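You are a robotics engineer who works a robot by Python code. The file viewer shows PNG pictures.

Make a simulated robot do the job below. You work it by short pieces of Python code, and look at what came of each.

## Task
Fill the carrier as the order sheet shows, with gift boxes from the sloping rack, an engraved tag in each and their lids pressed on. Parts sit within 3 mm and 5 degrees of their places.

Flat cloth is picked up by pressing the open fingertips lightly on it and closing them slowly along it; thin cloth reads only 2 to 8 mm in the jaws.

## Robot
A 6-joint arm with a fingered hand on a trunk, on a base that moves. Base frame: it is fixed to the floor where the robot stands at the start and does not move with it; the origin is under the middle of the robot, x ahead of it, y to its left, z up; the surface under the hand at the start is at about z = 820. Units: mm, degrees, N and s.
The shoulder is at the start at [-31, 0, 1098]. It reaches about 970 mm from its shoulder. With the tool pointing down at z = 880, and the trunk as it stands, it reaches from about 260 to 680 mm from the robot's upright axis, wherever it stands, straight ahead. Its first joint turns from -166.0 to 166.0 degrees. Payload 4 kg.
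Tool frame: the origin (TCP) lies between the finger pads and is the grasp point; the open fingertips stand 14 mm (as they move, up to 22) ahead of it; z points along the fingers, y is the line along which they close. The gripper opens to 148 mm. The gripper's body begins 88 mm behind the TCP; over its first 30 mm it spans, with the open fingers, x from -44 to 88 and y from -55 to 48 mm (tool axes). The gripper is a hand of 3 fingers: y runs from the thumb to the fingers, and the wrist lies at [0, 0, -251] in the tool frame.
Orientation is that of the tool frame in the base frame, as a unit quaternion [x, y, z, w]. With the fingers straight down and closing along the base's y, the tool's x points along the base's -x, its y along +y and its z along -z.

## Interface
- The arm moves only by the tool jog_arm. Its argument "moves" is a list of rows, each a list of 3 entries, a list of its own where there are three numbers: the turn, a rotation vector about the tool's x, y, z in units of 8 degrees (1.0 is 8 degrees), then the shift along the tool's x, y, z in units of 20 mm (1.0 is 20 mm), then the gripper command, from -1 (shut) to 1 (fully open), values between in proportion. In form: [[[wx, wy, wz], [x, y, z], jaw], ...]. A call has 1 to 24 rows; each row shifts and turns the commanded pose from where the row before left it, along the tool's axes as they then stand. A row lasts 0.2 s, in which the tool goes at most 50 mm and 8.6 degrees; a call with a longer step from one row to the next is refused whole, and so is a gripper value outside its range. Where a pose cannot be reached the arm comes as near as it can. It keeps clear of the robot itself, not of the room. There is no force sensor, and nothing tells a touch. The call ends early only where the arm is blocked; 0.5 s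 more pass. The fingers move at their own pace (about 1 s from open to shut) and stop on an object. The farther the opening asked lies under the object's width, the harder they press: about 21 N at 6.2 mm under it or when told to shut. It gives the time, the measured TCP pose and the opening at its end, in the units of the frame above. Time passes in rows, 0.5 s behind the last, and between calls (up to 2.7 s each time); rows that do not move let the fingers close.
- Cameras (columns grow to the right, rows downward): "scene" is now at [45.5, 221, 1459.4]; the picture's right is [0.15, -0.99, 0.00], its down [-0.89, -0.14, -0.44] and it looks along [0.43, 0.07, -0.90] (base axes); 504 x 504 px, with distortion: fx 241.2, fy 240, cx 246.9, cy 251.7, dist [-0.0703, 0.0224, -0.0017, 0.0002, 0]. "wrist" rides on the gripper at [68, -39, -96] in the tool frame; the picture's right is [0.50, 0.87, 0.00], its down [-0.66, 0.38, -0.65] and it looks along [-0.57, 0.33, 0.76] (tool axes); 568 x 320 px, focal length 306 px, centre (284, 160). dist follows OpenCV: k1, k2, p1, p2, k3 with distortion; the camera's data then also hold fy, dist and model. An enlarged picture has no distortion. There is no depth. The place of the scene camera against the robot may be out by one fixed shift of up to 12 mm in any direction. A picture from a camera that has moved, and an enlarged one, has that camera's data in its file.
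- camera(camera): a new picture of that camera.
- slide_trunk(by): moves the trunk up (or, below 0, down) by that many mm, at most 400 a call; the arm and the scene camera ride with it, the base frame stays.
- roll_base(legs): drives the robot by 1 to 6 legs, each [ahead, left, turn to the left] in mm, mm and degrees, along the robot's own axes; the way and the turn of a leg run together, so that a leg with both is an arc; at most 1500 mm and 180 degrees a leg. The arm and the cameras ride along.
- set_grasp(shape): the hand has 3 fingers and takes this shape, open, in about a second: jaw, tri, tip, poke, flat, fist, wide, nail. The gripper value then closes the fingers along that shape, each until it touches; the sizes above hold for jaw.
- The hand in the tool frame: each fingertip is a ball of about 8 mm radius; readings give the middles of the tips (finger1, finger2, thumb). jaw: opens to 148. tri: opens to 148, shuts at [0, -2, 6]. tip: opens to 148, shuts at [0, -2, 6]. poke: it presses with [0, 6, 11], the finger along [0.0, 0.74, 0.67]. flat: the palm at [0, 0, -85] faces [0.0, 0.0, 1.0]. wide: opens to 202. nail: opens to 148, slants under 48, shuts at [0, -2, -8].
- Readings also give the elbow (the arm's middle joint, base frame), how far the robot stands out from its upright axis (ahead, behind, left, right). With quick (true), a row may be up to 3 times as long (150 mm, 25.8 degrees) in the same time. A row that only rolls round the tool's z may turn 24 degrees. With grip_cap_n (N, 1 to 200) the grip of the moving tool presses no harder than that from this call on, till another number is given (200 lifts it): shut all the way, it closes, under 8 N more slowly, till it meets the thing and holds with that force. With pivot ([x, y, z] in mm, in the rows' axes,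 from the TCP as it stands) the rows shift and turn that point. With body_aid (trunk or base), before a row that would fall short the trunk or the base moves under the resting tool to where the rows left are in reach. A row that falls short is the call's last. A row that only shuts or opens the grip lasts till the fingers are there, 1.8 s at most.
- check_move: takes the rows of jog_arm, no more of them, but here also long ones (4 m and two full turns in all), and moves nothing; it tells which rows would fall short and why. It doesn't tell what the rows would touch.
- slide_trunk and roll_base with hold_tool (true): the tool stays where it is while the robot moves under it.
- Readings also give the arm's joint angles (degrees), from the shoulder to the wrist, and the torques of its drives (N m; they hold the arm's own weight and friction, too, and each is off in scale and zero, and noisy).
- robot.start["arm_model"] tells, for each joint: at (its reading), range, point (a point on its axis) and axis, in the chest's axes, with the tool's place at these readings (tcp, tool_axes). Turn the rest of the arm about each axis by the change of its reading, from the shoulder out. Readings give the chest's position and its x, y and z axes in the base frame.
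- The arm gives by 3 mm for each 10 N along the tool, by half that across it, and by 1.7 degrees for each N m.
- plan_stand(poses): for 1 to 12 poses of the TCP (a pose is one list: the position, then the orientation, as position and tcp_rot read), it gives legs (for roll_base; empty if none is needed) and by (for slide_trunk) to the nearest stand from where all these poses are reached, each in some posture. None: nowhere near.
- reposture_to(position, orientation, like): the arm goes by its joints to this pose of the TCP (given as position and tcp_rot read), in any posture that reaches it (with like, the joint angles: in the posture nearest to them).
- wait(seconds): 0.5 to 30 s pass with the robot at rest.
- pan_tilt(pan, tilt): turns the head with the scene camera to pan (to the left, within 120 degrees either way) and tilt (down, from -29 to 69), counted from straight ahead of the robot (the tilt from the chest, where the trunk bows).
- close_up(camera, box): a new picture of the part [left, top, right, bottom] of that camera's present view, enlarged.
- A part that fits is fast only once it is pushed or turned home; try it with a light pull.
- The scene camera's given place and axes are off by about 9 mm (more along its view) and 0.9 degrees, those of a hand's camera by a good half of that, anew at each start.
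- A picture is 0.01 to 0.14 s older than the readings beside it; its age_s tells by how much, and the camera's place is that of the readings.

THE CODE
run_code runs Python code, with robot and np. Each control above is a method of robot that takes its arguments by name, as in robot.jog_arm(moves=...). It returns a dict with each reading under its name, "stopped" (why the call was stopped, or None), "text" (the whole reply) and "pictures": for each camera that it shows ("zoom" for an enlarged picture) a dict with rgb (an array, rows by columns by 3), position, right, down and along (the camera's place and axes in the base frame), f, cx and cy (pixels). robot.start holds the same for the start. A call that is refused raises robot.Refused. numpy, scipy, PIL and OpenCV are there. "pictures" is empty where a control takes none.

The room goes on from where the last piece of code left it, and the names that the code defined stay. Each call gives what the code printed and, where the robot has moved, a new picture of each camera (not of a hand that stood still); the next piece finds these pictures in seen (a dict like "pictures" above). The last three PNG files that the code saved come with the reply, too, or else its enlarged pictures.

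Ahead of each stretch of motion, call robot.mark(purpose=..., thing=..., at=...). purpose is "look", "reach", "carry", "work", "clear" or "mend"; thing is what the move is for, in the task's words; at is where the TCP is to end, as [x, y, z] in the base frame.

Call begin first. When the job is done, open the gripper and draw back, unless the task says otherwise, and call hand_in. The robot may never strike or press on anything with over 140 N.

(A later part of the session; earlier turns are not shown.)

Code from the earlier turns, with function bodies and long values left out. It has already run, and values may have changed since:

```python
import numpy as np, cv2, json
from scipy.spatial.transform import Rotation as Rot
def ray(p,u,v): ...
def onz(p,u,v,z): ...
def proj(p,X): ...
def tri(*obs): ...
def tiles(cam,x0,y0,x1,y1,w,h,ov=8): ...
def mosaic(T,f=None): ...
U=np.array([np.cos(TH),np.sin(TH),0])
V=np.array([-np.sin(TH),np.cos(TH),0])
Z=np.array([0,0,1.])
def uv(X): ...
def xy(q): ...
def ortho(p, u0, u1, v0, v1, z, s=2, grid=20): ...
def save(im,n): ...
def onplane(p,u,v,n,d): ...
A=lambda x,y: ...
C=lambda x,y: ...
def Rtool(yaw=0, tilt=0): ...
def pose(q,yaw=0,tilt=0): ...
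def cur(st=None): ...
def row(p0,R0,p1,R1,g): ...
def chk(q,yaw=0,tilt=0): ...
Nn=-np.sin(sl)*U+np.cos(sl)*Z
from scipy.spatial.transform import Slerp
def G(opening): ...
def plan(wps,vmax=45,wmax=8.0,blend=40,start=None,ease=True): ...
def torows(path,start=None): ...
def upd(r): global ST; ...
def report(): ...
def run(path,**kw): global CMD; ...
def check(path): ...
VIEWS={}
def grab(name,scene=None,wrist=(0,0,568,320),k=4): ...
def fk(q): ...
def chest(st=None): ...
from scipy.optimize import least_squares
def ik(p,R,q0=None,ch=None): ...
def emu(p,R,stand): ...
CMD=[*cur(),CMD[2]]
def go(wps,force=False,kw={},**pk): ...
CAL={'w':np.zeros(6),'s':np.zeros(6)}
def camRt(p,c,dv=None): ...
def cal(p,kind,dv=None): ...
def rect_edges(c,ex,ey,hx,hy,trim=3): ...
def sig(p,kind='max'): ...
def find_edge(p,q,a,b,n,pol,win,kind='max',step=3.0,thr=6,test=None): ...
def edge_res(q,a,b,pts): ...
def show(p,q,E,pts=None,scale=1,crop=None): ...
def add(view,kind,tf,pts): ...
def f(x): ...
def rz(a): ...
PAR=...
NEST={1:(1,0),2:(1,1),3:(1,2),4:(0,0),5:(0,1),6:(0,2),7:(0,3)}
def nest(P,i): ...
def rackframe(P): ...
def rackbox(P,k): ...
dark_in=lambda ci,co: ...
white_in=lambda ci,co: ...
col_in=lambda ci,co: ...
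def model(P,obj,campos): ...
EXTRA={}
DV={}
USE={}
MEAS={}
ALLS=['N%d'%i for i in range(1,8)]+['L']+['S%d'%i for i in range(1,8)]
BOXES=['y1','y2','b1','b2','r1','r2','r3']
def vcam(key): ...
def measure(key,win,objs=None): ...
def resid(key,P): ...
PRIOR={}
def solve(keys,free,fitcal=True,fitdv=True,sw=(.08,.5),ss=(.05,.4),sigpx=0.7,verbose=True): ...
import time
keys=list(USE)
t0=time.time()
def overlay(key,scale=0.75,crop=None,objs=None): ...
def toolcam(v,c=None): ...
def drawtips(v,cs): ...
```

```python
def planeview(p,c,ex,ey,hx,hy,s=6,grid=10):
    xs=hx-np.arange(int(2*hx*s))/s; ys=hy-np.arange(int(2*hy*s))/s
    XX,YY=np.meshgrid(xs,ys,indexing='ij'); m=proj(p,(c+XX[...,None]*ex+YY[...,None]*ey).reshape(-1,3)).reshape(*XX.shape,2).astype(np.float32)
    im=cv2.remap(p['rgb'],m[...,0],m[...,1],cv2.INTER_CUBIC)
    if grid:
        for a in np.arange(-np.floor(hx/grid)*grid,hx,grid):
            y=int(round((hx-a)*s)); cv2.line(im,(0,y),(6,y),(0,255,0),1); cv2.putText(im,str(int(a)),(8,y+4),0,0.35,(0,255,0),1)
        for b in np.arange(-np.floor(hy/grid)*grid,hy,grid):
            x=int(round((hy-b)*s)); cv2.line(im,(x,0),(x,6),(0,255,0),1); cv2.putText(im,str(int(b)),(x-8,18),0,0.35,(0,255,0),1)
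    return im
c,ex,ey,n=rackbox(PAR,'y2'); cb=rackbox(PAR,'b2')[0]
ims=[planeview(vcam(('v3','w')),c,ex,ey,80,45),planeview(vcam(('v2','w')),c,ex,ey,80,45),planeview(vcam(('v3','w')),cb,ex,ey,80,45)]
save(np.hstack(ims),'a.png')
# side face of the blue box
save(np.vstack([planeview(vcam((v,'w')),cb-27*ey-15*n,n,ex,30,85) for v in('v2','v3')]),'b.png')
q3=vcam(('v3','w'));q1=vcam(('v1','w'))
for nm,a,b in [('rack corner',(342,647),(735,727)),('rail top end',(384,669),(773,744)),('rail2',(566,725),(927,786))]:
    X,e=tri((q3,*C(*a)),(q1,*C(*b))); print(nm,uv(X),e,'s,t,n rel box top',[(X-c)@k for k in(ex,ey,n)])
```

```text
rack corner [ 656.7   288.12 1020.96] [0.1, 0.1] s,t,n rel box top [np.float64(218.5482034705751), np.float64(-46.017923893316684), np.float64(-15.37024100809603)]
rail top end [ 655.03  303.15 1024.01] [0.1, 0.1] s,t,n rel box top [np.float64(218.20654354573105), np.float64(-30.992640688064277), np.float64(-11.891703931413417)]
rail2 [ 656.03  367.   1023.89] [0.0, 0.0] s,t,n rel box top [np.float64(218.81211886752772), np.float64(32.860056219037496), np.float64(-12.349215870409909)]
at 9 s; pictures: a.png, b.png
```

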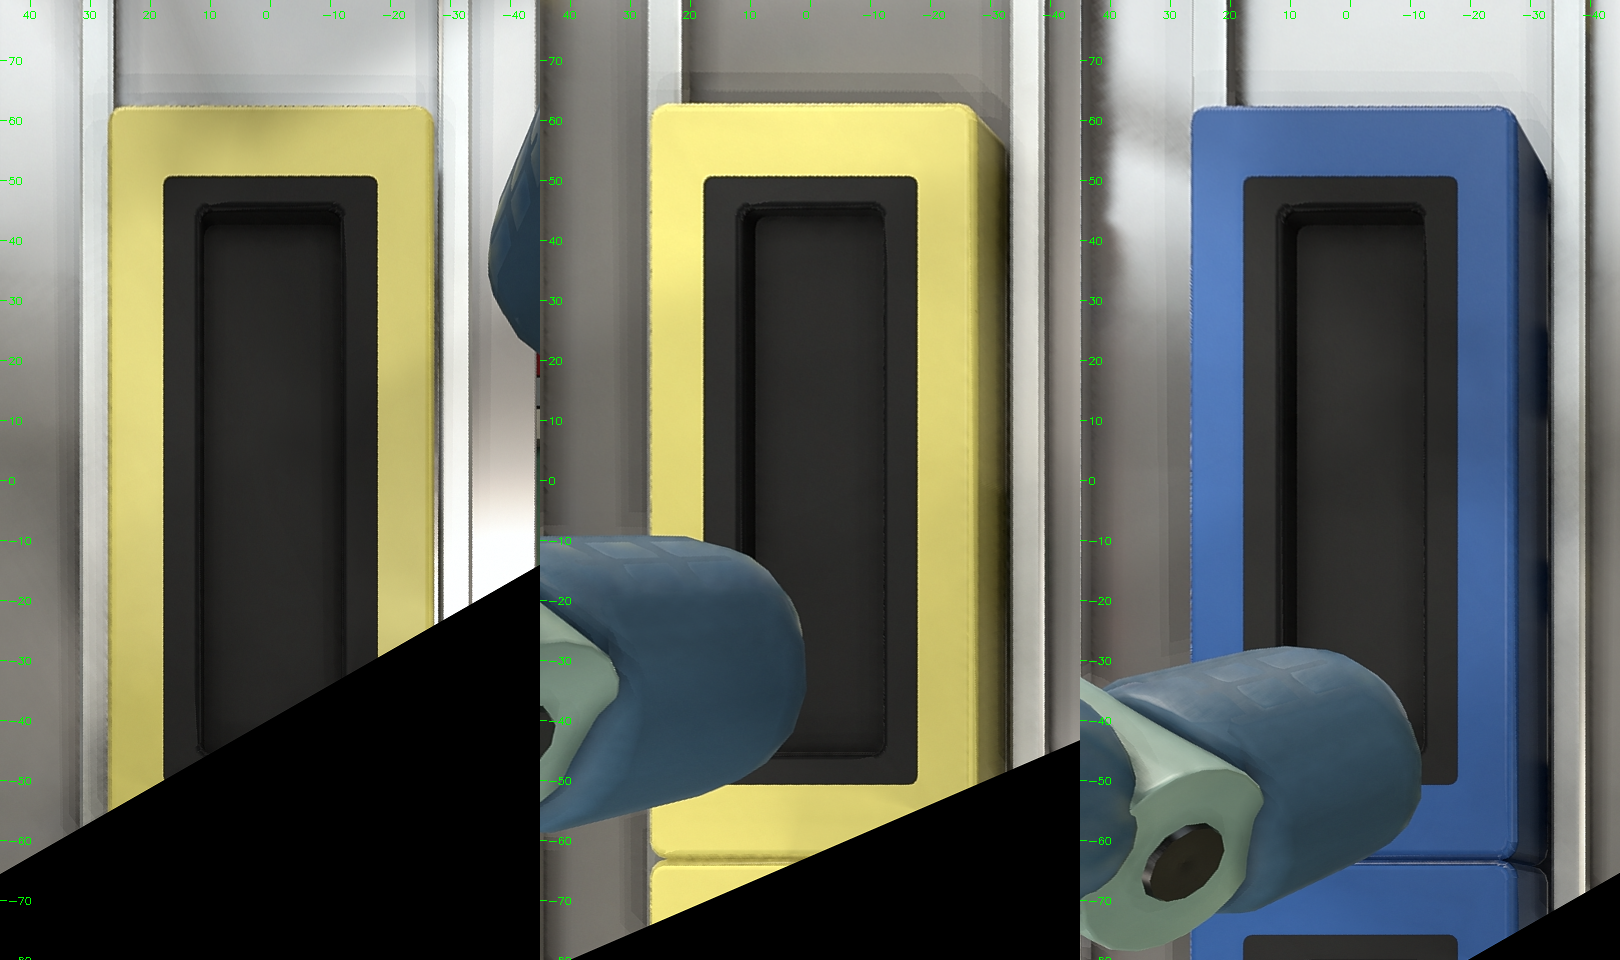

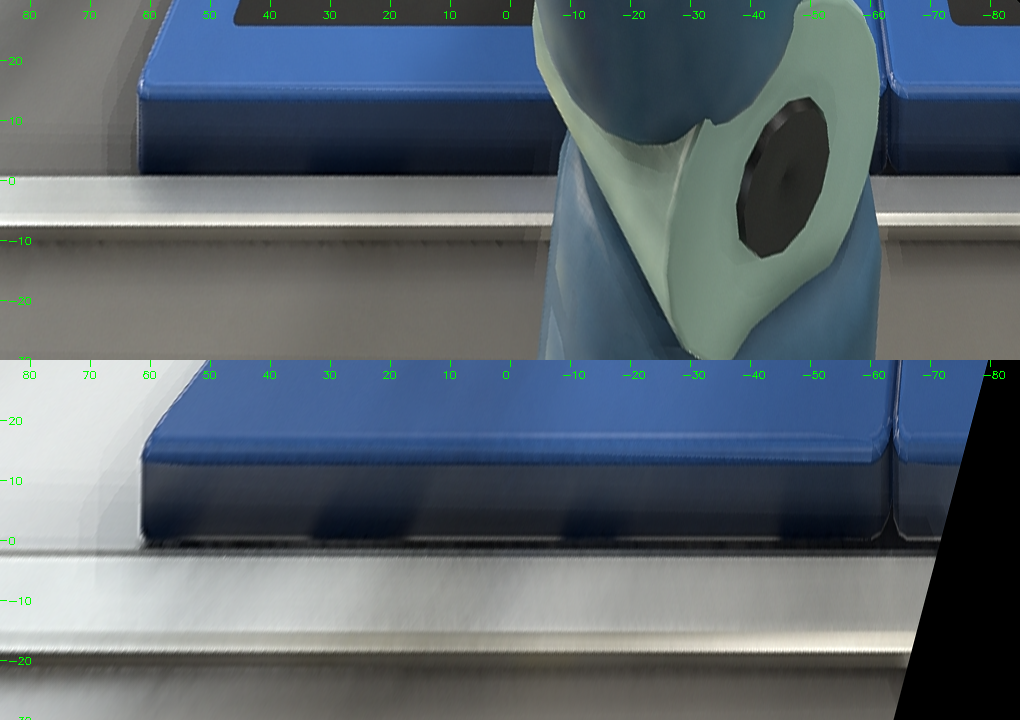

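```python
NOMP=np.array([67.7,-39.2,-96.4]); NOMR=np.stack([[0.5,0.866,0],np.cross([-0.5664,0.327,0.7565],[0.5,0.866,0]),[-0.5664,0.327,0.7565]],1); _u,_,_v=np.linalg.svd(NOMR); NOMR=_u@_v
def truepose(v):
    R,t=camRt(VIEWS[v]['w'],np.zeros(6),DV.get((v,'w'))); Rt=R@NOMR.T; return t-Rt@NOMP,Rt
OFF=[np.zeros(3),np.eye(3)]
def setoff(v,show=True):
    p,R=truepose(v); OFF[0]=p-CMD[0]; OFF[1]=R@CMD[1].T
    if show: print('true-cmd',uv(OFF[0]),uv(np.degrees(Rot.from_matrix(OFF[1]).as_rotvec())))
def aim(p,R): return np.array(p)-OFF[0],OFF[1].T@R
_src=solve
CAL['w'][3]=2.4
def boxgrasp(k,dy=13,dz=2.0):
    c,ex,ey,n=rackbox(PAR,k); R=np.stack([-ex,ey,-n],1); return c+dy*ey+dz*n,R
# refit with the sideways place of the hand camera tied to the middle finger
import inspect
def solve(keys,free,fitcal=True,fitdv=True,sw=(.08,.5),ss=(.05,.4),sigpx=0.7,verbose=True,extra=None):
    free=list(free); n=len(free)
    x0=np.concatenate([[PAR[k] for k in free]]+([CAL['w'],CAL['s']] if fitcal else [])+([DV[k] for k in keys] if fitdv else [])); P0_=dict(PAR)
    memo={}
    def setx(x):
        PAR.update(zip(free,map(float,x[:n]))); i=n
        if fitcal: CAL['w']=x[i:i+6].copy();CAL['s']=x[i+6:i+12].copy(); i+=12
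        if fitdv:
            for k in keys: DV[k]=x[i:i+6].copy(); i+=6
    def f(x):
        setx(x); res=[]; head=x[:n+(12 if fitcal else 0)].tobytes()
        for k in keys:
            h=head+DV[k].tobytes()
            if (k,h) not in memo: memo[(k,h)]=resid(k,PAR)/sigpx
            res.append(memo[(k,h)])
        res.append(np.array([(PAR[k]-PRIOR[k][0])/PRIOR[k][1] if k in PRIOR else (PAR[k]-P0_[k])/30 for k in free]))
        if fitcal: res+=[CAL['w']/np.array([.3]*3+[3,3,3]),CAL['s']/np.array([.55]*3+[8]*3),[(CAL['w'][3]+157*np.radians(CAL['w'][1])+0.1)/0.4]]
        if fitdv: res+=[DV[k]/np.repeat(sw if k[1]=='w' else ss,3) for k in keys]
        if extra: res.append(np.atleast_1d(extra()))
        return np.concatenate(res)
    nimg=sum(len(resid(k,PAR)) for k in keys)
    def rho(z):
        r=np.stack([z,np.ones_like(z),np.zeros_like(z)]); t=1+z[:nimg]/4; r[0,:nimg]=4*np.log(t); r[1,:nimg]=1/t; r[2,:nimg]=0; return r
    s=least_squares(f,x0,loss=rho,x_scale='jac',max_nfev=20,ftol=1e-5); setx(s.x)
    sd=np.sqrt(np.abs(np.diag(np.linalg.pinv(s.jac.T@s.jac))))
    if verbose:
        print(' '.join('%s=%.2f(%.2f)'%(k,PAR[k],e) for k,e in zip(free,sd)))
        if fitcal: print('CAL',CAL,sd[n:n+12])
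        for k in keys:
            r=resid(k,PAR); print(k,len(r),'rms %.2f med %.2f'%(np.sqrt(np.mean(r**2)),np.median(np.abs(r))) if len(r) else '',DV[k] if fitdv else '')
    return s
s=solve(keys,list(PAR),sigpx=1.0)
setoff('v3')
p,R=boxgrasp('y2'); print(uv(p)); pa,Ra=aim(p,R)
robot.mark(purpose='reach',thing='yellow gift box',at=list(map(float,p)))
r=go([(pa+25*Nn,Ra,G(96),35),(pa,Ra,G(96),14)],blend=10)
d=grab('v4',k=2)
save(d['w']['rgb'],'a.png')
```

```text
cu=317.26(1.12) cv=199.13(0.65) cz=833.77(1.99) cyaw=-0.36(0.10) pu=151.38(0.38) pv=85.65(0.20) nw=56.82(0.18) nl=128.33(0.38) nd=3.87(0.34) lu=151.83(0.40) lv=-257.23(0.59) lw=59.95(0.22) ll=109.61(0.37) ryaw=-0.26(0.24) rsl=23.95(0.10) rz0=946.43(2.17) iw=35.71(0.10) il=101.36(0.24) su=700.40(1.80) sv=240.84(0.99) sz=998.51(1.87) syaw=-0.40(0.11) ssl=59.95(0.12) spx=66.87(0.16) spy=125.48(0.31) sw=25.23(0.08) sl_=83.00(0.21) y1s=-127.28(1.27) y1t=333.83(1.06) y1a=-0.08(0.30) y2s=-0.96(1.45) y2t=333.51(0.87) y2a=-0.11(0.22) b1s=-127.11(1.25) b1t=423.30(1.18) b1a=-0.10(0.26) b2s=-0.79(1.45) b2t=423.06(1.04) b2a=-0.12(0.24) r1s=-126.93(1.33) r1t=512.81(1.32) r1a=-0.04(0.29) r2s=-0.67(1.51) r2t=512.57(1.22) r2a=-0.12(0.27) r3s=125.65(1.73) r3t=512.33(1.25) r3a=-0.10(0.25)
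CAL {'w': array([ 0.42, -0.86, -0.02,  2.48,  1.83,  4.91]), 's': array([ 0.21,  0.44,  0.34, -0.74, -9.96, -0.52])} [0.09 0.09 0.08 0.41 1.63 1.48 0.07 0.06 0.09 0.72 1.24 1.92]
('v0', 's') 231 rms 0.18 med 0.12 [ 0.03  0.01 -0.02  0.27 -0.3   0.24]
('v0', 'w') 103 rms 0.22 med 0.16 [-0.03  0.09  0.01  0.62  0.05  0.46]
('v1', 'w') 90 rms 0.19 med 0.12 [ 0.11 -0.12 -0.04 -0.01  0.24 -1.07]
('v2', 's') 200 rms 0.15 med 0.09 [-0.01  0.01  0.03  0.01  0.16 -0.11]
('v2', 'w') 93 rms 0.15 med 0.07 [-0.06  0.05  0.06  0.33  0.3   0.09]
('v3', 'w') 58 rms 0.18 med 0.13 [ 0.01 -0.06 -0.04 -0.53 -0.54  0.65]
('v3', 's') 213 rms 0.15 med 0.10 [-0.01 -0.02 -0.01 -0.28  0.12 -0.13]
true-cmd [-0.27  0.6   0.1 ] [-0.03  0.04 -0.17]
[450.46 346.52 947.88]
rows 5
t 10.7 stopped None | uvz [450.86 345.34 946.3 ] meas-cmd [ 0.13 -0.58 -1.48] rot err [0.06, 0.12, 0.05] | grip 95.6 [[47.4, 27.4, 6.0], [-48.9, 28.0, 6.1], [0.0, -56.3, 5.8]] | q [-15.5, 21.6, 0.0, 106.9, -37.2, 28.7, -20.8]
at 11 s; pictures: scene, wrist, a.png
```

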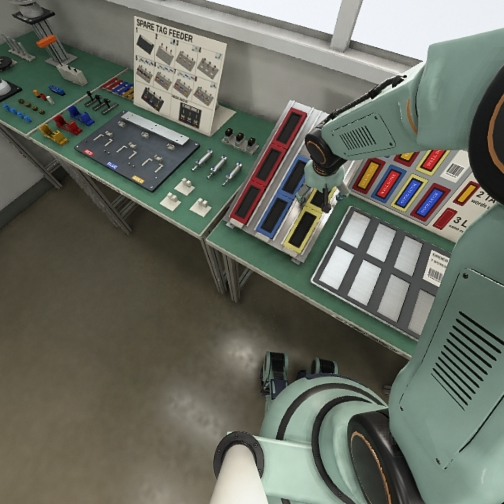

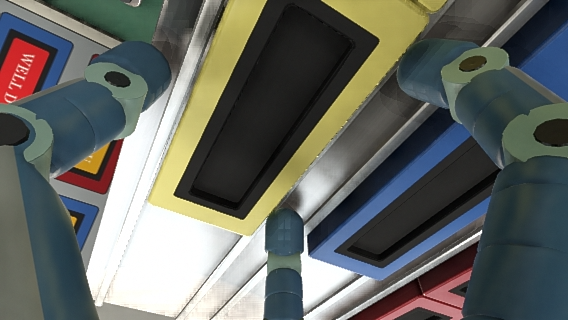

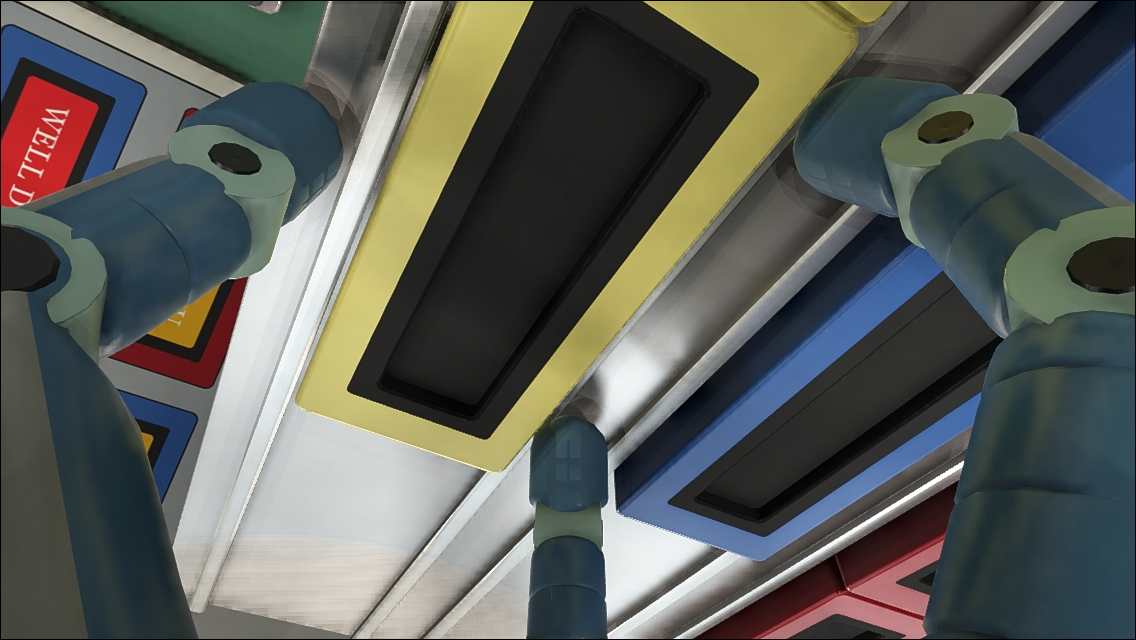

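```python
grab('v4',scene=(220,90,440,340))
def addview(v,objs,kinds='ws',win=2.5):
    ks=[]
    for kd in kinds:
        if kd in VIEWS[v]:
            k=(v,kd); USE[k]=list(objs); DV[k]=np.zeros(6); measure(k,win); ks.append(k)
    return ks
ks=addview('v4',ALLS+BOXES); keys+=ks
t0=time.time(); s=solve(keys,list(PAR),sigpx=1.0); print(time.time()-t0)
setoff('v4')
def intool(v,c,ex,ey):
    p,R=truepose(v); n=np.cross(ex,ey)
    M=R.T@np.stack([-ex,ey,-n],1); return R.T@(c-p),np.degrees(Rot.from_matrix(M).as_rotvec())
print(intool('v4',*rackbox(PAR,'y2')[:3]))
for v in VIEWS: print(v,toolcam(v,np.zeros(6))['position'],uv(truepose(v)[0]-np.array(VIEWS[v]['st']['position'])))
```

```text
cu=317.28(0.97) cv=199.50(0.58) cz=832.16(1.85) cyaw=-0.34(0.09) pu=151.55(0.30) pv=85.78(0.16) nw=56.90(0.15) nl=128.49(0.32) nd=3.88(0.31) lu=152.03(0.33) lv=-257.59(0.48) lw=59.99(0.20) ll=109.74(0.32) ryaw=-0.19(0.19) rsl=23.92(0.09) rz0=945.02(2.02) iw=35.77(0.08) il=101.51(0.19) su=700.99(1.46) sv=241.43(0.89) sz=997.06(1.74) syaw=-0.38(0.11) ssl=59.94(0.11) spx=66.96(0.13) spy=125.65(0.25) sw=25.25(0.06) sl_=83.12(0.17) y1s=-127.44(1.09) y1t=334.54(0.87) y1a=-0.12(0.25) y2s=-0.92(1.22) y2t=334.13(0.74) y2a=-0.15(0.17) b1s=-127.20(1.09) b1t=424.11(0.96) b1a=-0.14(0.22) b2s=-0.71(1.23) b2t=423.79(0.85) b2a=-0.16(0.19) r1s=-126.96(1.15) r1t=513.72(1.07) r1a=-0.08(0.24) r2s=-0.53(1.28) r2t=513.40(0.98) r2a=-0.15(0.23) r3s=125.97(1.44) r3t=513.08(1.02) r3a=-0.13(0.22)
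CAL {'w': array([ 0.43, -0.83, -0.01,  2.44,  1.16,  5.77]), 's': array([ 0.2 ,  0.42,  0.32, -1.09, -9.51, -0.11])} [0.08 0.09 0.07 0.4  1.51 1.36 0.06 0.05 0.09 0.65 1.13 1.79]
('v0', 's') 231 rms 0.18 med 0.13 [ 0.02  0.03 -0.02  0.36 -0.32  0.31]
('v0', 'w') 103 rms 0.24 med 0.18 [-0.05  0.09 -0.01  0.69  0.16  0.54]
('v1', 'w') 90 rms 0.20 med 0.12 [ 0.11 -0.1  -0.06  0.39  0.22 -1.14]
('v2', 's') 200 rms 0.15 med 0.10 [-0.01  0.01  0.03 -0.04  0.13 -0.1 ]
('v2', 'w') 93 rms 0.16 med 0.08 [-0.05  0.06  0.04  0.72  0.29  0.02]
('v3', 'w') 58 rms 0.18 med 0.12 [ 0.01 -0.04 -0.05  0.13 -0.63  0.49]
('v3', 's') 213 rms 0.15 med 0.10 [-0.01 -0.02 -0.01 -0.32  0.09 -0.13]
('v4', 'w') 32 rms 0.24 med 0.13 [ 0.   -0.04  0.08 -1.45 -0.01  0.24]
('v4', 's') 204 rms 0.15 med 0.10 [-0.01 -0.01  0.   -0.    0.08 -0.08]
7.170904636383057
true-cmd [-0.81 -0.4  -0.38] [0.09 0.13 0.06]
(array([ -0.22, -11.39,   3.07]), array([ 0.17, -0.06,  0.14]))
v0 [ 67.9 -39.5 -96.9] [0.12 0.83 0.3 ]
v1 [ 67.38 -38.98 -96.67] [-0.78  0.42  1.03]
v2 [ 68.76 -39.92 -96.47] [-1.12  0.34  0.11]
v3 [ 66.7 -39.3 -97.5] [ 0.59 -0.09  0.56]
v4 [ 68.94 -37.89 -97.97] [-0.93  0.18  1.1 ]
at 11 s; pictures: 305_zoom.png, 306_zoom.png, 307_zoom.png
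```

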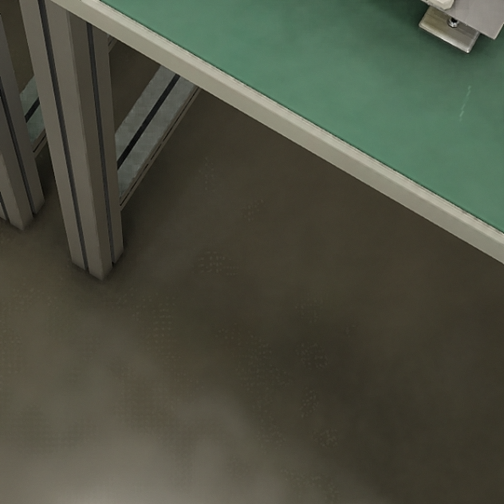

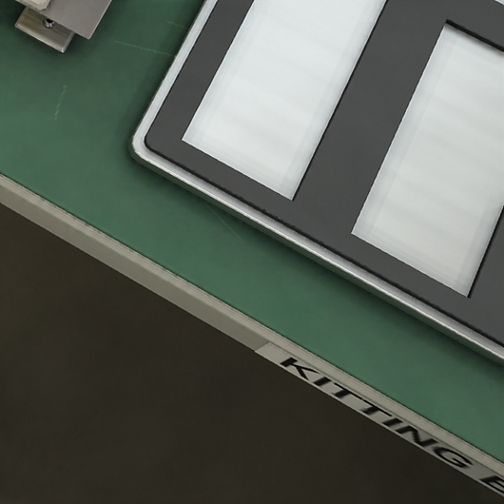

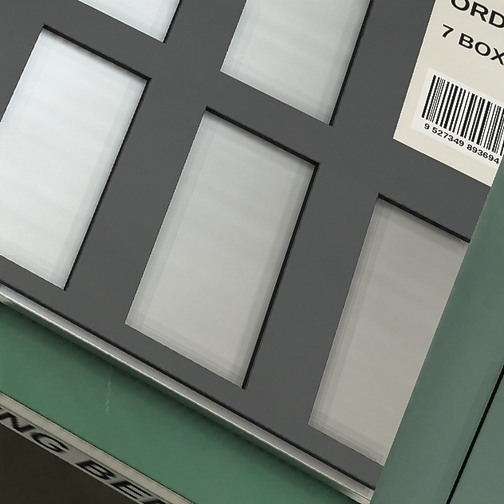

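```python
NOMP=np.array([67.9,-39.1,-96.8])
p0,R0,g0=CMD
p1=p0+R0@np.array([0,0.3,1.5])
r=run([(p1,R0,g0),(p1,R0,-1)],grip_cap_n=10); print(r['text'])
grab('v5')
save(cv2.resize(VIEWS['v5']['w']['rgb'],None,fx=.5,fy=.5,interpolation=cv2.INTER_AREA),'a.png')
```

```text
t 11.8 stopped None | uvz [450.82 347.78 946.5 ] meas-cmd [-0.52  1.55  0.09] rot err [0.03, -0.1, 0.04] | grip 87.8 [[41.5, 25.0, 6.3], [-42.5, 25.3, 6.0], [0.3, -54.5, 4.8]] | q [-15.5, 21.7, 0.0, 106.8, -37.1, 28.7, -20.8]
t: 11.8
position: [318.0, 472.3, 946.5]
tcp_rot: [-0.155, 0.966, 0.034, 0.206]
grip_width: 87.8
shape: jaw
fingertips: [[41.5, 25.0, 6.3], [-42.5, 25.3, 6.0], [0.3, -54.5, 4.8]]
joint angles: [-15.5, 21.7, 0.0, 106.8, -37.1, 28.7, -20.8]
joint torques: [0.83, -15.94, -0.03, -4.4, -0.15, 0.32, 0.02]
elbow: [88.1, 211.7, 1402.2]
joints allow a turn about the tool's z of: [190.0, -150.0]
trunk travel left (down, up): [-250.0, 67.0]
robot x, y, heading: [-18.8, 54.5, 41.9]
stands out: [595.0, 293.0, 341.0, 260.0]
chest position: [-66.5, 13.8, 1103.0]
chest axes: [[0.7364, 0.6588, -0.1539], [-0.6668, 0.7452, -0.0002], [0.1146, 0.1028, 0.9881]]
head pan, tilt: [8.7, 64.1]
at 12 s; pictures: scene, wrist, a.png
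```

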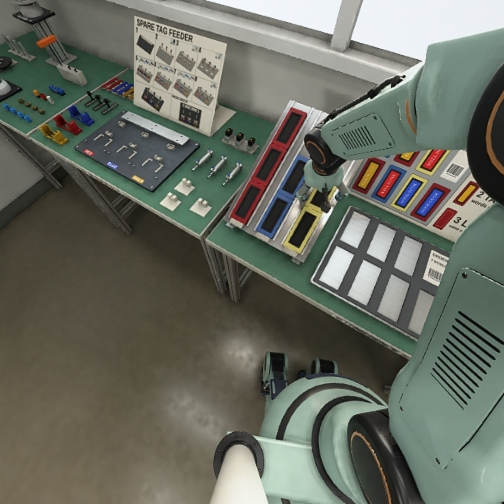

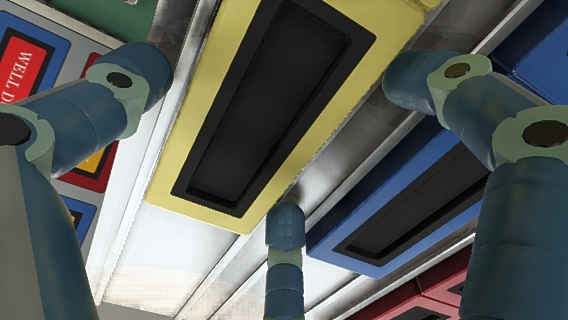

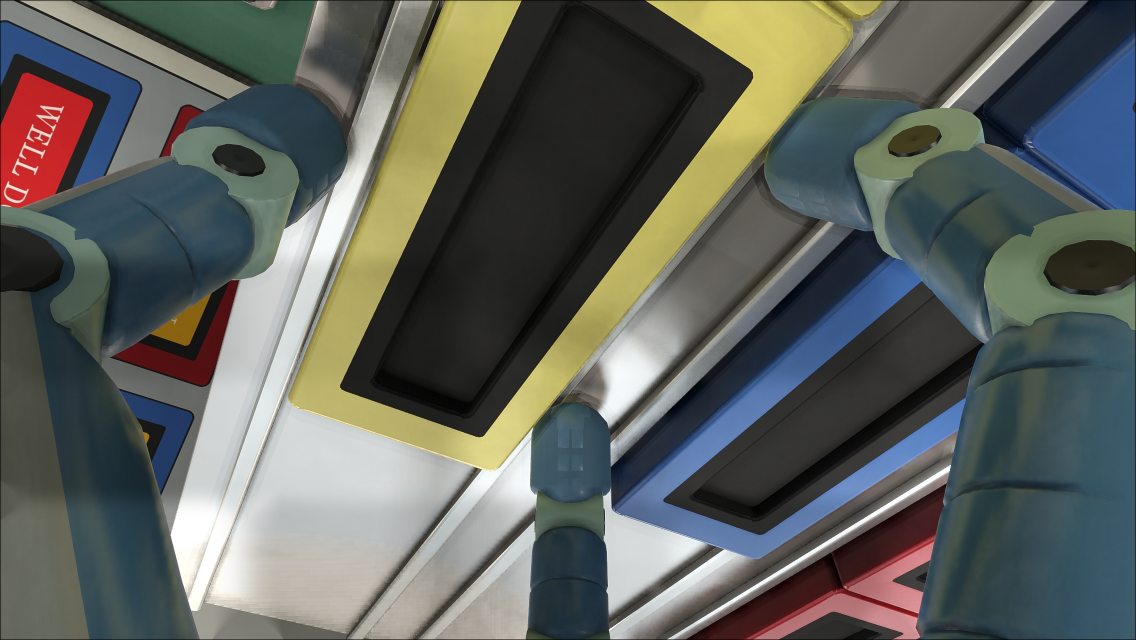

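```python
r=robot.camera(camera='wrist'); print(r['text'])
r=robot.close_up(camera='wrist',box=[100,10,242,90])
r=robot.close_up(camera='scene',box=[290,160,374,244])
ks=addview('v5',ALLS+BOXES); 
USE[('v5','w')]=ALLS+['b1','b2','r1','r2','r3','y1']
solve(ks,[],fitcal=False)
print(intool('v5',*rackbox(PAR,'y2')[:3])); setoff('v5')
```

```text
taken

('v5', 'w') 25 rms 0.41 med 0.18 [ 0.02  0.02  0.09 -0.8   0.39 -0.1 ]
(array([  0.16, -12.99,   2.34]), array([0.27, 0.13, 0.1 ]))
true-cmd [-0.78  0.89  0.5 ] [ 0.19 -0.06  0.07]
at 12 s; pictures: 336_zoom.png, 337_zoom.png
```

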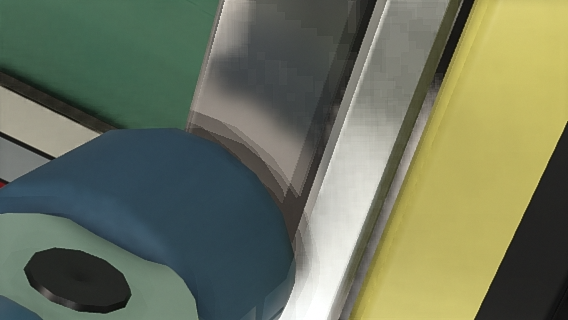

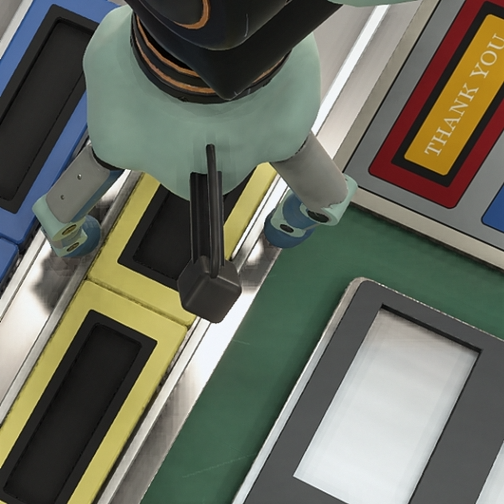

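```python
def ballpoly(q,t,r=8):
    d=t-q['position']; d/=np.linalg.norm(d); a=np.cross(d,[0.3,0.2,1]);a/=np.linalg.norm(a);b=np.cross(d,a)
    ph=np.linspace(0,2*np.pi,60)[:,None]; return proj(q,t+r*(np.cos(ph)*a+np.sin(ph)*b))
rowsim=[]
for v in ['v0','v2','v3','v4']:
    q=vcam((v,'s')); p,R=truepose(v); ims=[]
    for t in VIEWS[v]['st']['fingertips']:
        X=p+R@np.array(t); c=proj(q,X)[0]; h=int(22*q['f']/((X-q['position'])@q['along'])); k=300/(2*h)
        M=np.array([[k,0,150-k*c[0]],[0,k,150-k*c[1]]]); im=cv2.warpAffine(q['rgb'],M,(300,300),flags=cv2.INTER_CUBIC)
        x=ballpoly(q,X)*k+M[:,2]; cv2.polylines(im,[np.round(x).astype(np.int32)],True,(255,0,255),1)
        e=proj(q,X+R@np.array([0,0,5.]))[0]*k+M[:,2]; cv2.line(im,(150,150),(int(e[0]),int(e[1])),(255,255,0),1); ims.append(im)
    rowsim.append(np.vstack(ims))
save(np.hstack(rowsim),'a.png')
save(cv2.resize(drawtips('v5',[np.zeros(6),CAL['w']]),None,fx=.7,fy=.7,interpolation=cv2.INTER_AREA),'b.png')
```

```text
at 12 s; pictures: a.png, b.png
```

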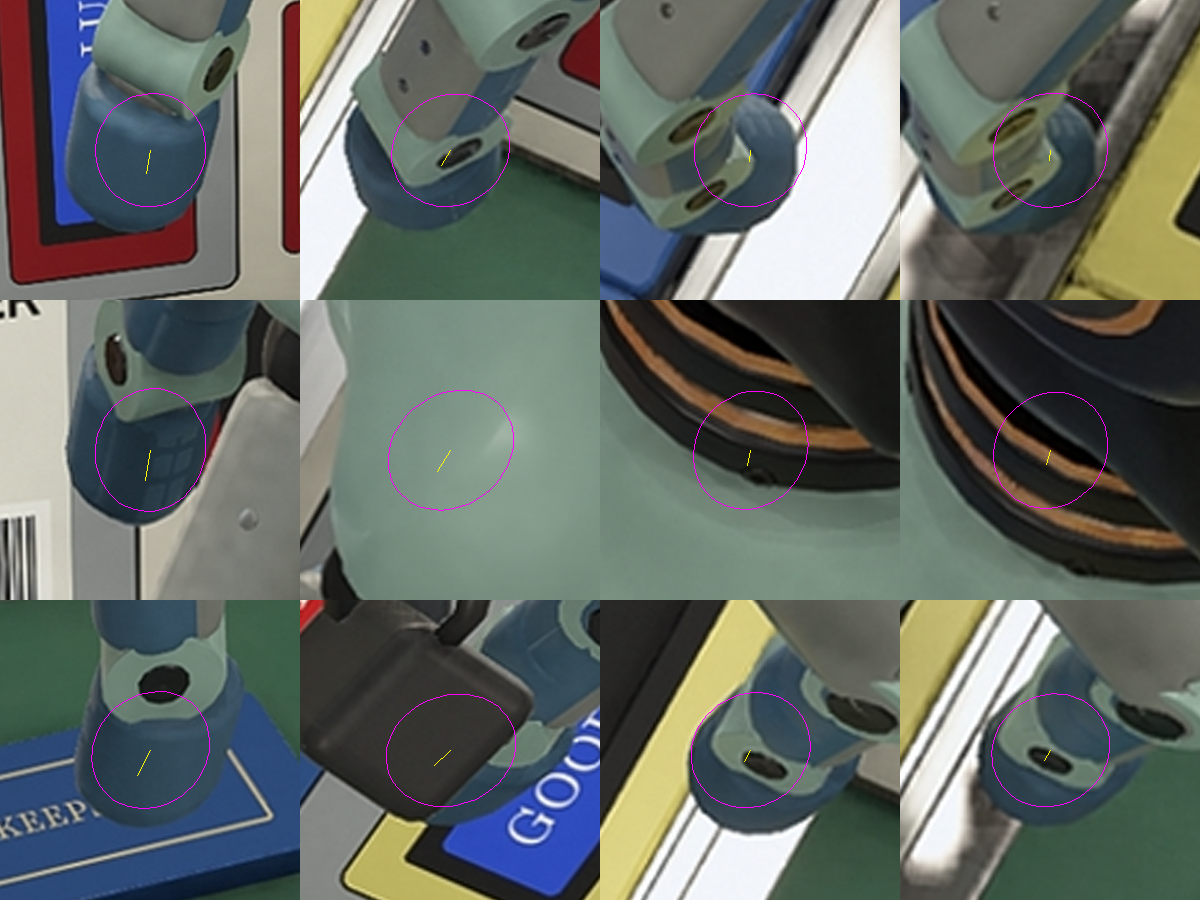

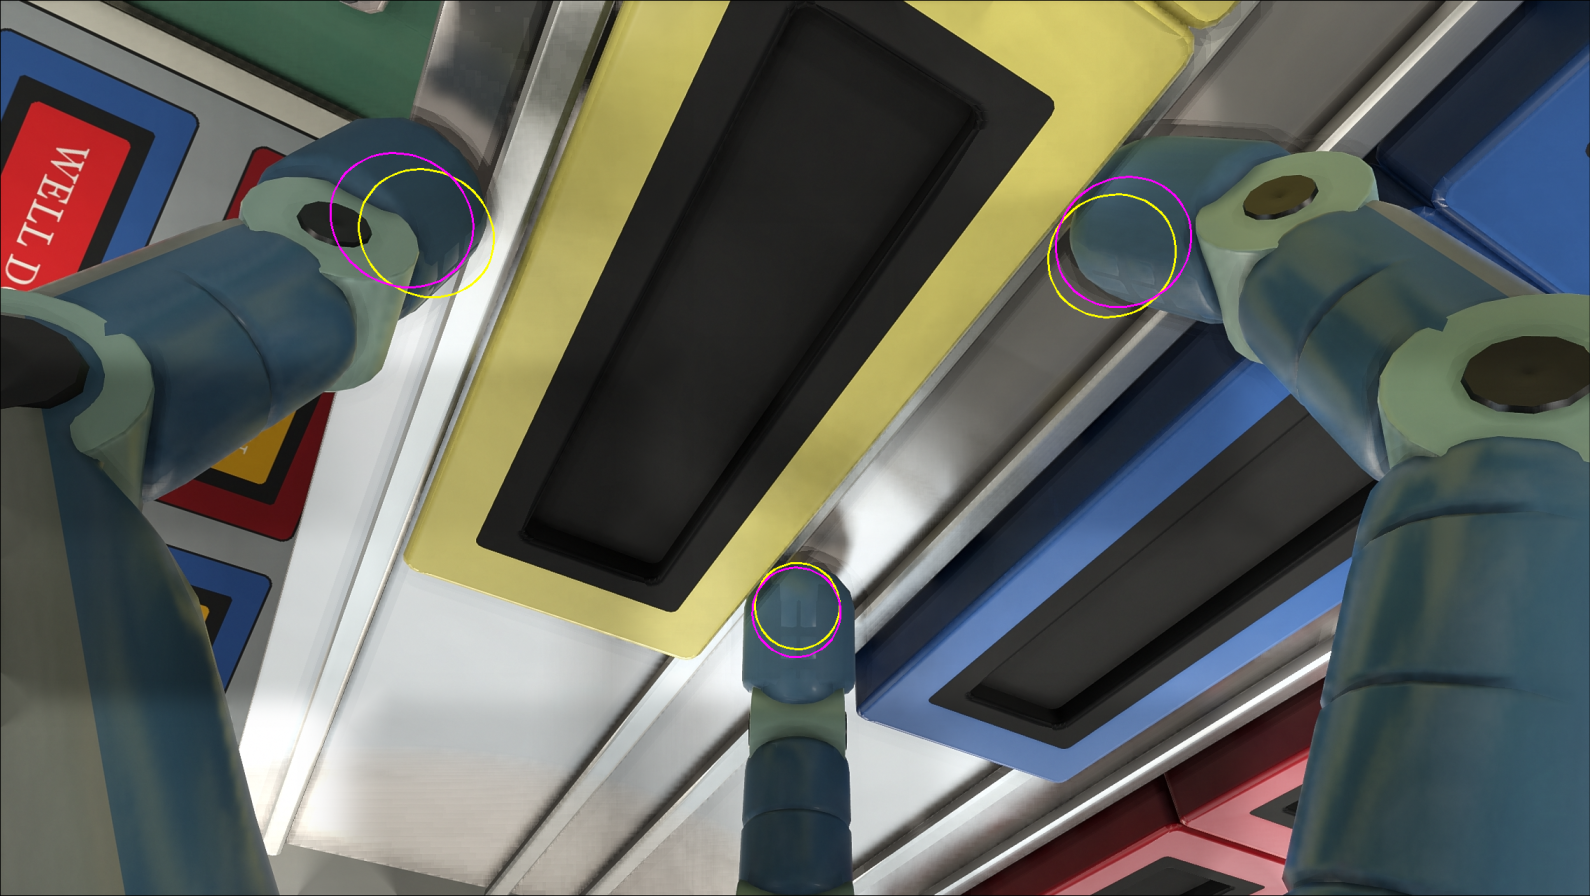

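```python
PAR.update(hs=0.,ht=0.,hn=0.,ha=0.,hb=0.,hc=0.)
def fit_insert(v,c,ex,ey,win=2.5,kind='w',dims=None,test=dark_in,pol=1,sigk='max',fixed=None,trim=4,ret=False):
    """6-dof pose of one rectangle from one view"""
    k=(v,kind); q=vcam(k); p=VIEWS[v][kind]; hl,hw=dims or (PAR['il']/2,PAR['iw']/2); R0=np.stack([ex,ey,np.cross(ex,ey)],1); x=np.zeros(6)
    def pose_(x): R=R0@Rot.from_rotvec(np.radians(x[3:])).as_matrix(); return c+R0@x[:3],R
    for w in (win,1.0):
        cc,R=pose_(x); pts=[find_edge(p,q,a,b,n,pol,w,test=test,step=2,kind=sigk) for a,b,n in rect_edges(cc,R[:,0],R[:,1],hl,hw,trim)]
        sg=np.array(fixed if fixed is not None else [20,20,20,10,10,10.])
        def f(x):
            cc,R=pose_(x); return np.concatenate([edge_res(q,a,b,P_) for (a,b,n),P_ in zip(rect_edges(cc,R[:,0],R[:,1],hl,hw,trim),pts)]+[x/sg])
        s=least_squares(f,x,loss='soft_l1',f_scale=0.5); x=s.x
    cc,R=pose_(x); print('fit',x,'n',[len(a) for a in pts],'med res %.2f'%np.median(np.abs(s.fun[:-6])))
    return cc,R[:,0],R[:,1]
for v in('v4','v5'):
    c,ex,ey=fit_insert(v,*rackbox(PAR,'y2')[:3]); print(v,intool(v,c,ex,ey))
c,ex,ey,n=rackbox(PAR,'y2')
save(np.hstack([planeview(vcam((v,'w')),c-12.3*n,ex,ey,75,60,s=6) for v in('v4','v5')]),'a.png')
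r=robot.wait(seconds=0.5); print(r['fingertips'],r['grip_width'],r['position'])
```

```text
fit [-0.03 -0.01  0.1  -0.    0.1   0.03] n [13, 8, 46, 44] med res 0.02
v4 (array([  0.01, -11.3 ,   2.57]), array([0.18, 0.04, 0.11]))
fit [-0.12  0.14 -0.03  0.01  0.   -0.03] n [13, 7, 46, 43] med res 0.02
v5 (array([  0.28, -12.85,   2.37]), array([0.26, 0.14, 0.13]))
[[38.2, 23.8, 5.9], [-39.1, 24.4, 5.4], [0.3, -54.5, 4.8]] 84.5 [317.7, 472.7, 946.8]
at 12 s; pictures: scene, wrist, a.png
```

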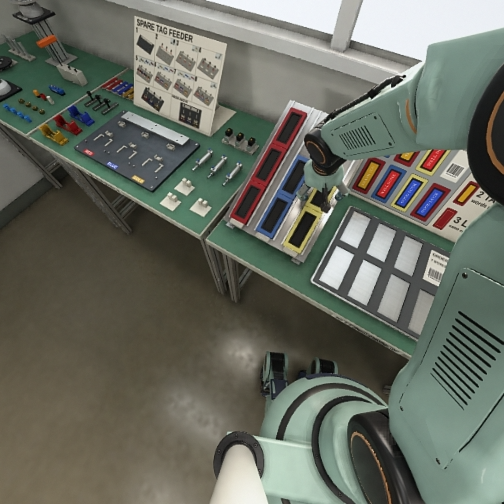

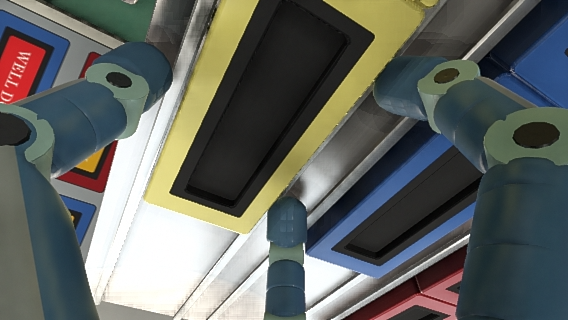

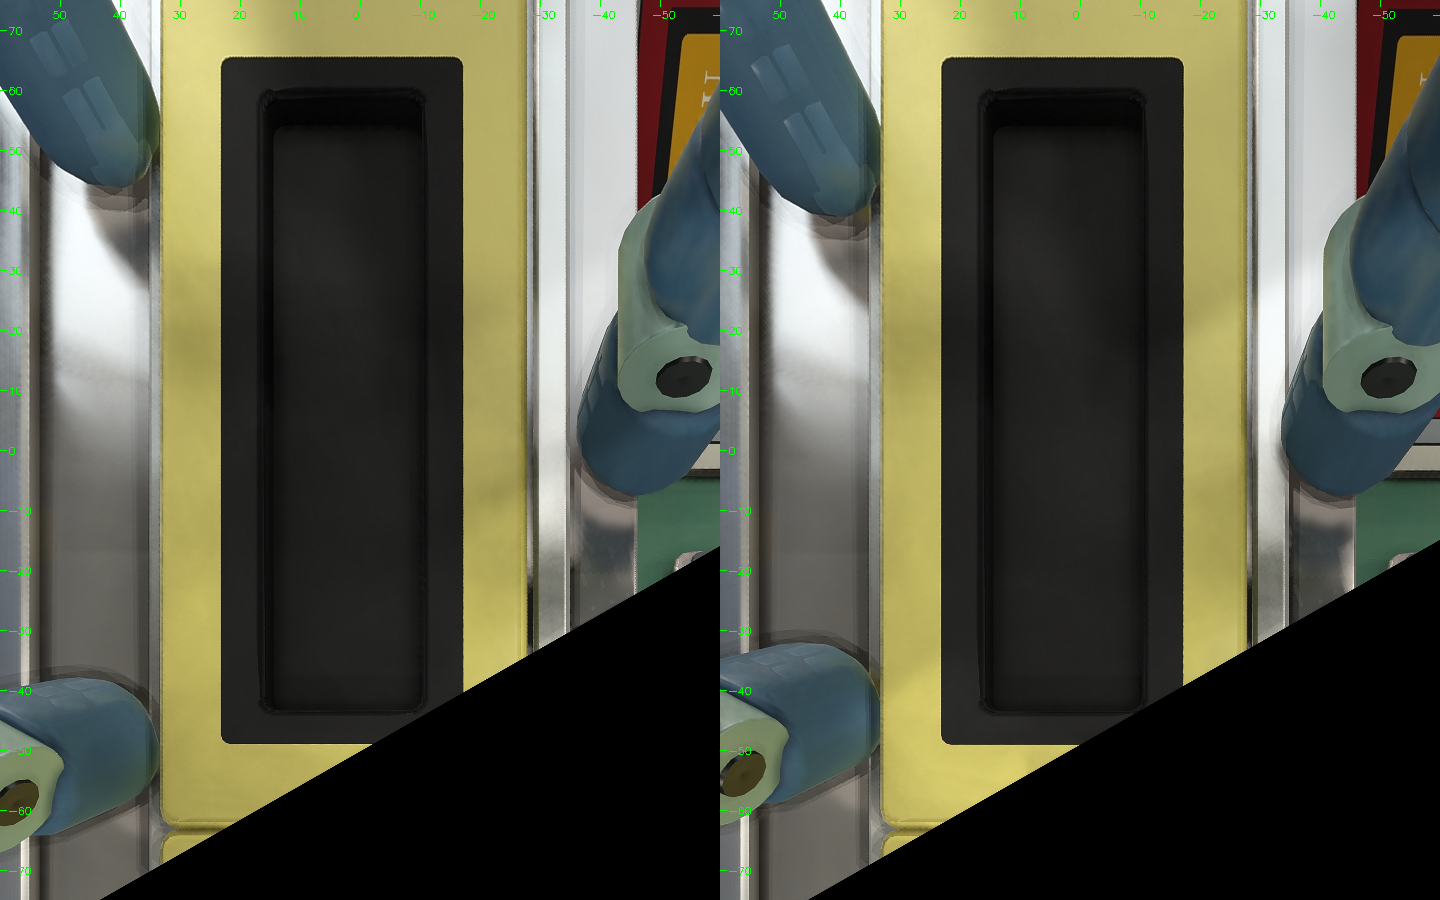

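```python
upd(r); grab('v6'); ks=addview('v6',ALLS+['b1','b2','r1','r2','r3','y1']); solve(ks,[],fitcal=False)
c,ex,ey=fit_insert('v6',*rackbox(PAR,'y2')[:3]); print(intool('v6',c,ex,ey)); setoff('v6')
r=robot.close_up(camera='wrist',box=[345,30,452,90])
r=robot.close_up(camera='wrist',box=[232,180,339,240])
```

```text
('v6', 'w') 21 rms 0.31 med 0.16 [ 0.    0.02  0.1  -0.83  0.38  0.  ]
fit [-0.08  0.2  -0.08  0.   -0.   -0.04] n [13, 7, 46, 43] med res 0.02
(array([  0.27, -13.35,   2.68]), array([0.38, 0.15, 0.13]))
true-cmd [-0.86  1.45  0.77] [ 0.3  -0.09  0.1 ]
at 12 s; pictures: 364_zoom.png, 365_zoom.png, 366_zoom.png
```

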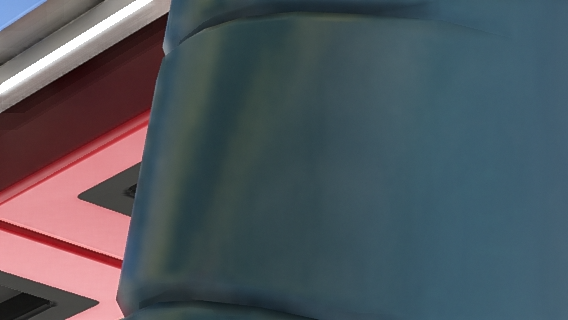

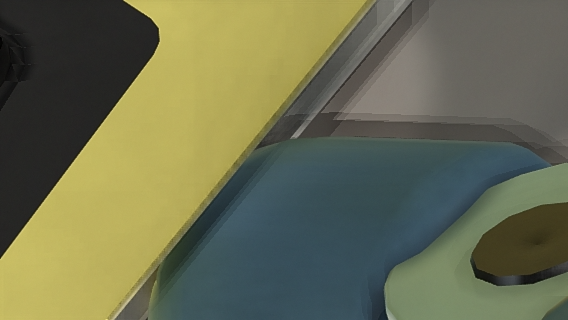

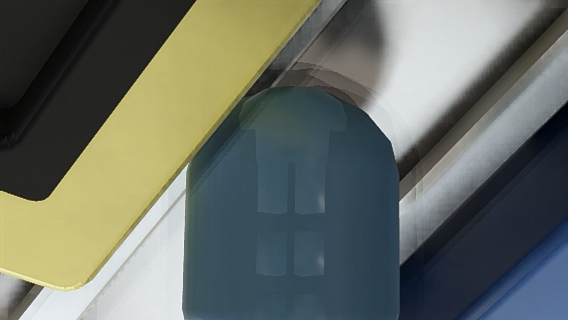

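```python
robot.mark(purpose='mend',thing='yellow gift box',at=list(map(float,CMD[0]+2.7*Nn)))
p0,R0,g0=CMD
p1=p0+R0@np.array([0,0,-2.7])
r=run([(p1,R0,-1),(p1,R0,-1),(p1,R0,-1)])
grab('v7'); ks=addview('v7',ALLS+['b1','b2','r1','r2','r3','y1']); solve(ks,[],fitcal=False)
c,ex,ey=fit_insert('v7',*rackbox(PAR,'y2')[:3]); print(intool('v7',c,ex,ey)); setoff('v7')
save(cv2.resize(VIEWS['v7']['w']['rgb'],None,fx=.5,fy=.5,interpolation=cv2.INTER_AREA),'a.png')
```

```text
t 13.4 stopped None | uvz [450.03 349.2  949.2 ] meas-cmd [-0.21  2.97  0.32] rot err [0.16, -0.01, 0.07] | grip 69.8 [[30.0, 22.9, 5.1], [-29.7, 23.5, 5.0], [-0.5, -47.0, 5.5]] | q [-15.7, 21.5, 0.0, 106.7, -36.8, 28.9, -21.0]

('v7', 'w') 9 rms 0.18 med 0.12 [-0.09  0.02  0.02  0.25  0.91 -0.98]
fit [-1.61  2.12  0.43 -1.44  0.04  0.  ] n [13, 6, 46, 43] med res 0.03
(array([  0.49, -12.85,   3.78]), array([1.8 , 0.13, 0.11]))
true-cmd [-1.61  2.87 -0.76] [ 0.26 -0.02  0.11]
at 13 s; pictures: scene, wrist, a.png
```

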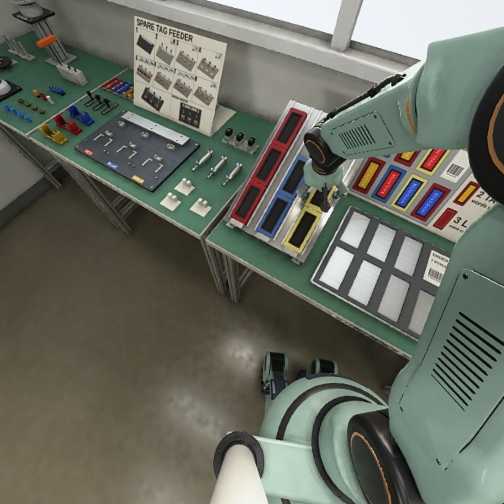

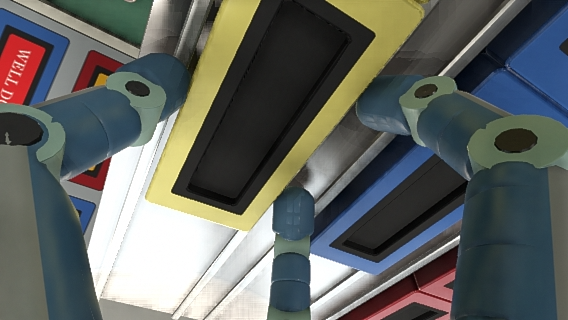

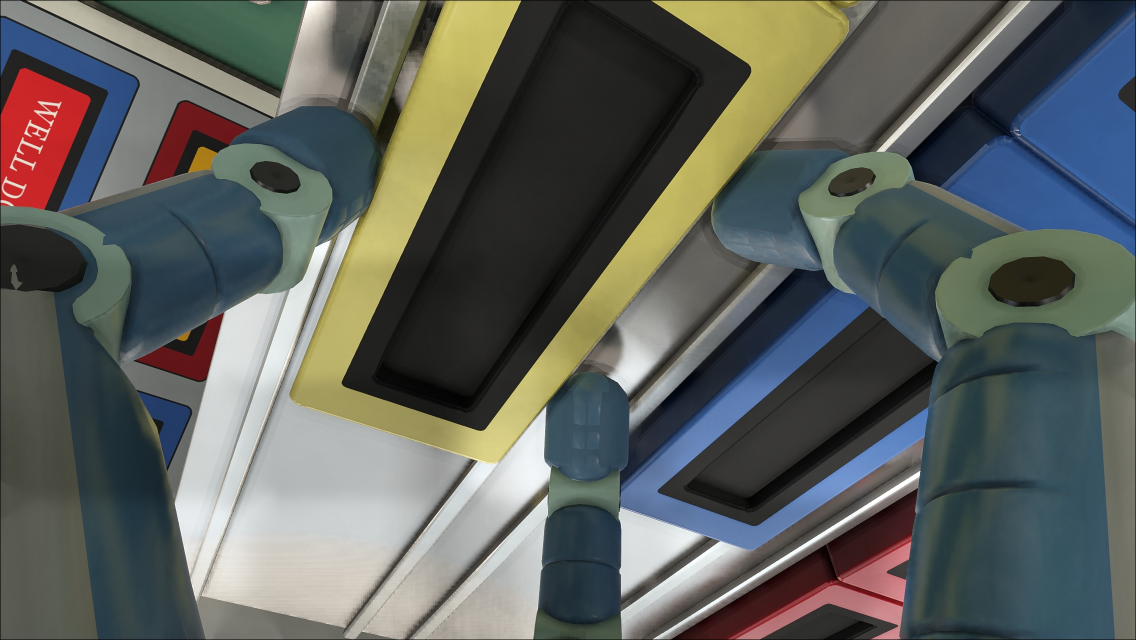

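```python
def held(v,c,ex,ey):
    p,R=truepose(v); return R.T@(c-p),R.T@np.stack([ex,ey,np.cross(ex,ey)],1)
def toolfor(H,c,ex,ey):
    R=np.stack([ex,ey,np.cross(ex,ey)],1)@H[1].T; return c-R@H[0],R
H=held('v7',c,ex,ey)
BH=16.
def nesttop(i):
    c,ex,ey=nest(PAR,i); return c+Z*(BH-PAR['nd']),ex,ey
p,R=toolfor(H,*nesttop(3)); print(uv(p))
OFF=[np.zeros(3),np.eye(3)]
robot.mark(purpose='carry',thing='yellow gift box',at=list(map(float,p)))
p0,R0,_=CMD
mid=xy([455,200,965]); Rm=Slerp([0,1],Rot.from_matrix([R0,R]))(0.55).as_matrix()
r=go([(p0+12*Nn,R0,-1,10),(p0+50*Nn,R0,-1,25),(mid,Rm,-1,40),(p+70*Z,R,-1,40),(p+24*Z,R,-1,22)],blend=35)
grab('v8',scene=(300,170,480,360))
save(cv2.resize(VIEWS['v8']['w']['rgb'],None,fx=.6,fy=.6,interpolation=cv2.INTER_AREA),'a.png')
```

```text
[468.35  39.78 848.47]
rows 15
t 16.7 stopped None | uvz [467.65  38.45 872.2 ] meas-cmd [-0.7  -1.33 -0.27] rot err [0.02, -0.15, 0.02] | grip 64.5 [[23.2, 16.9, 4.4], [-23.3, 17.5, 3.8], [0.2, -49.2, 5.3]] | q [25.5, 29.2, 0.0, 105.1, 9.2, 37.9, -98.9]
at 17 s; pictures: scene, wrist, a.png
```

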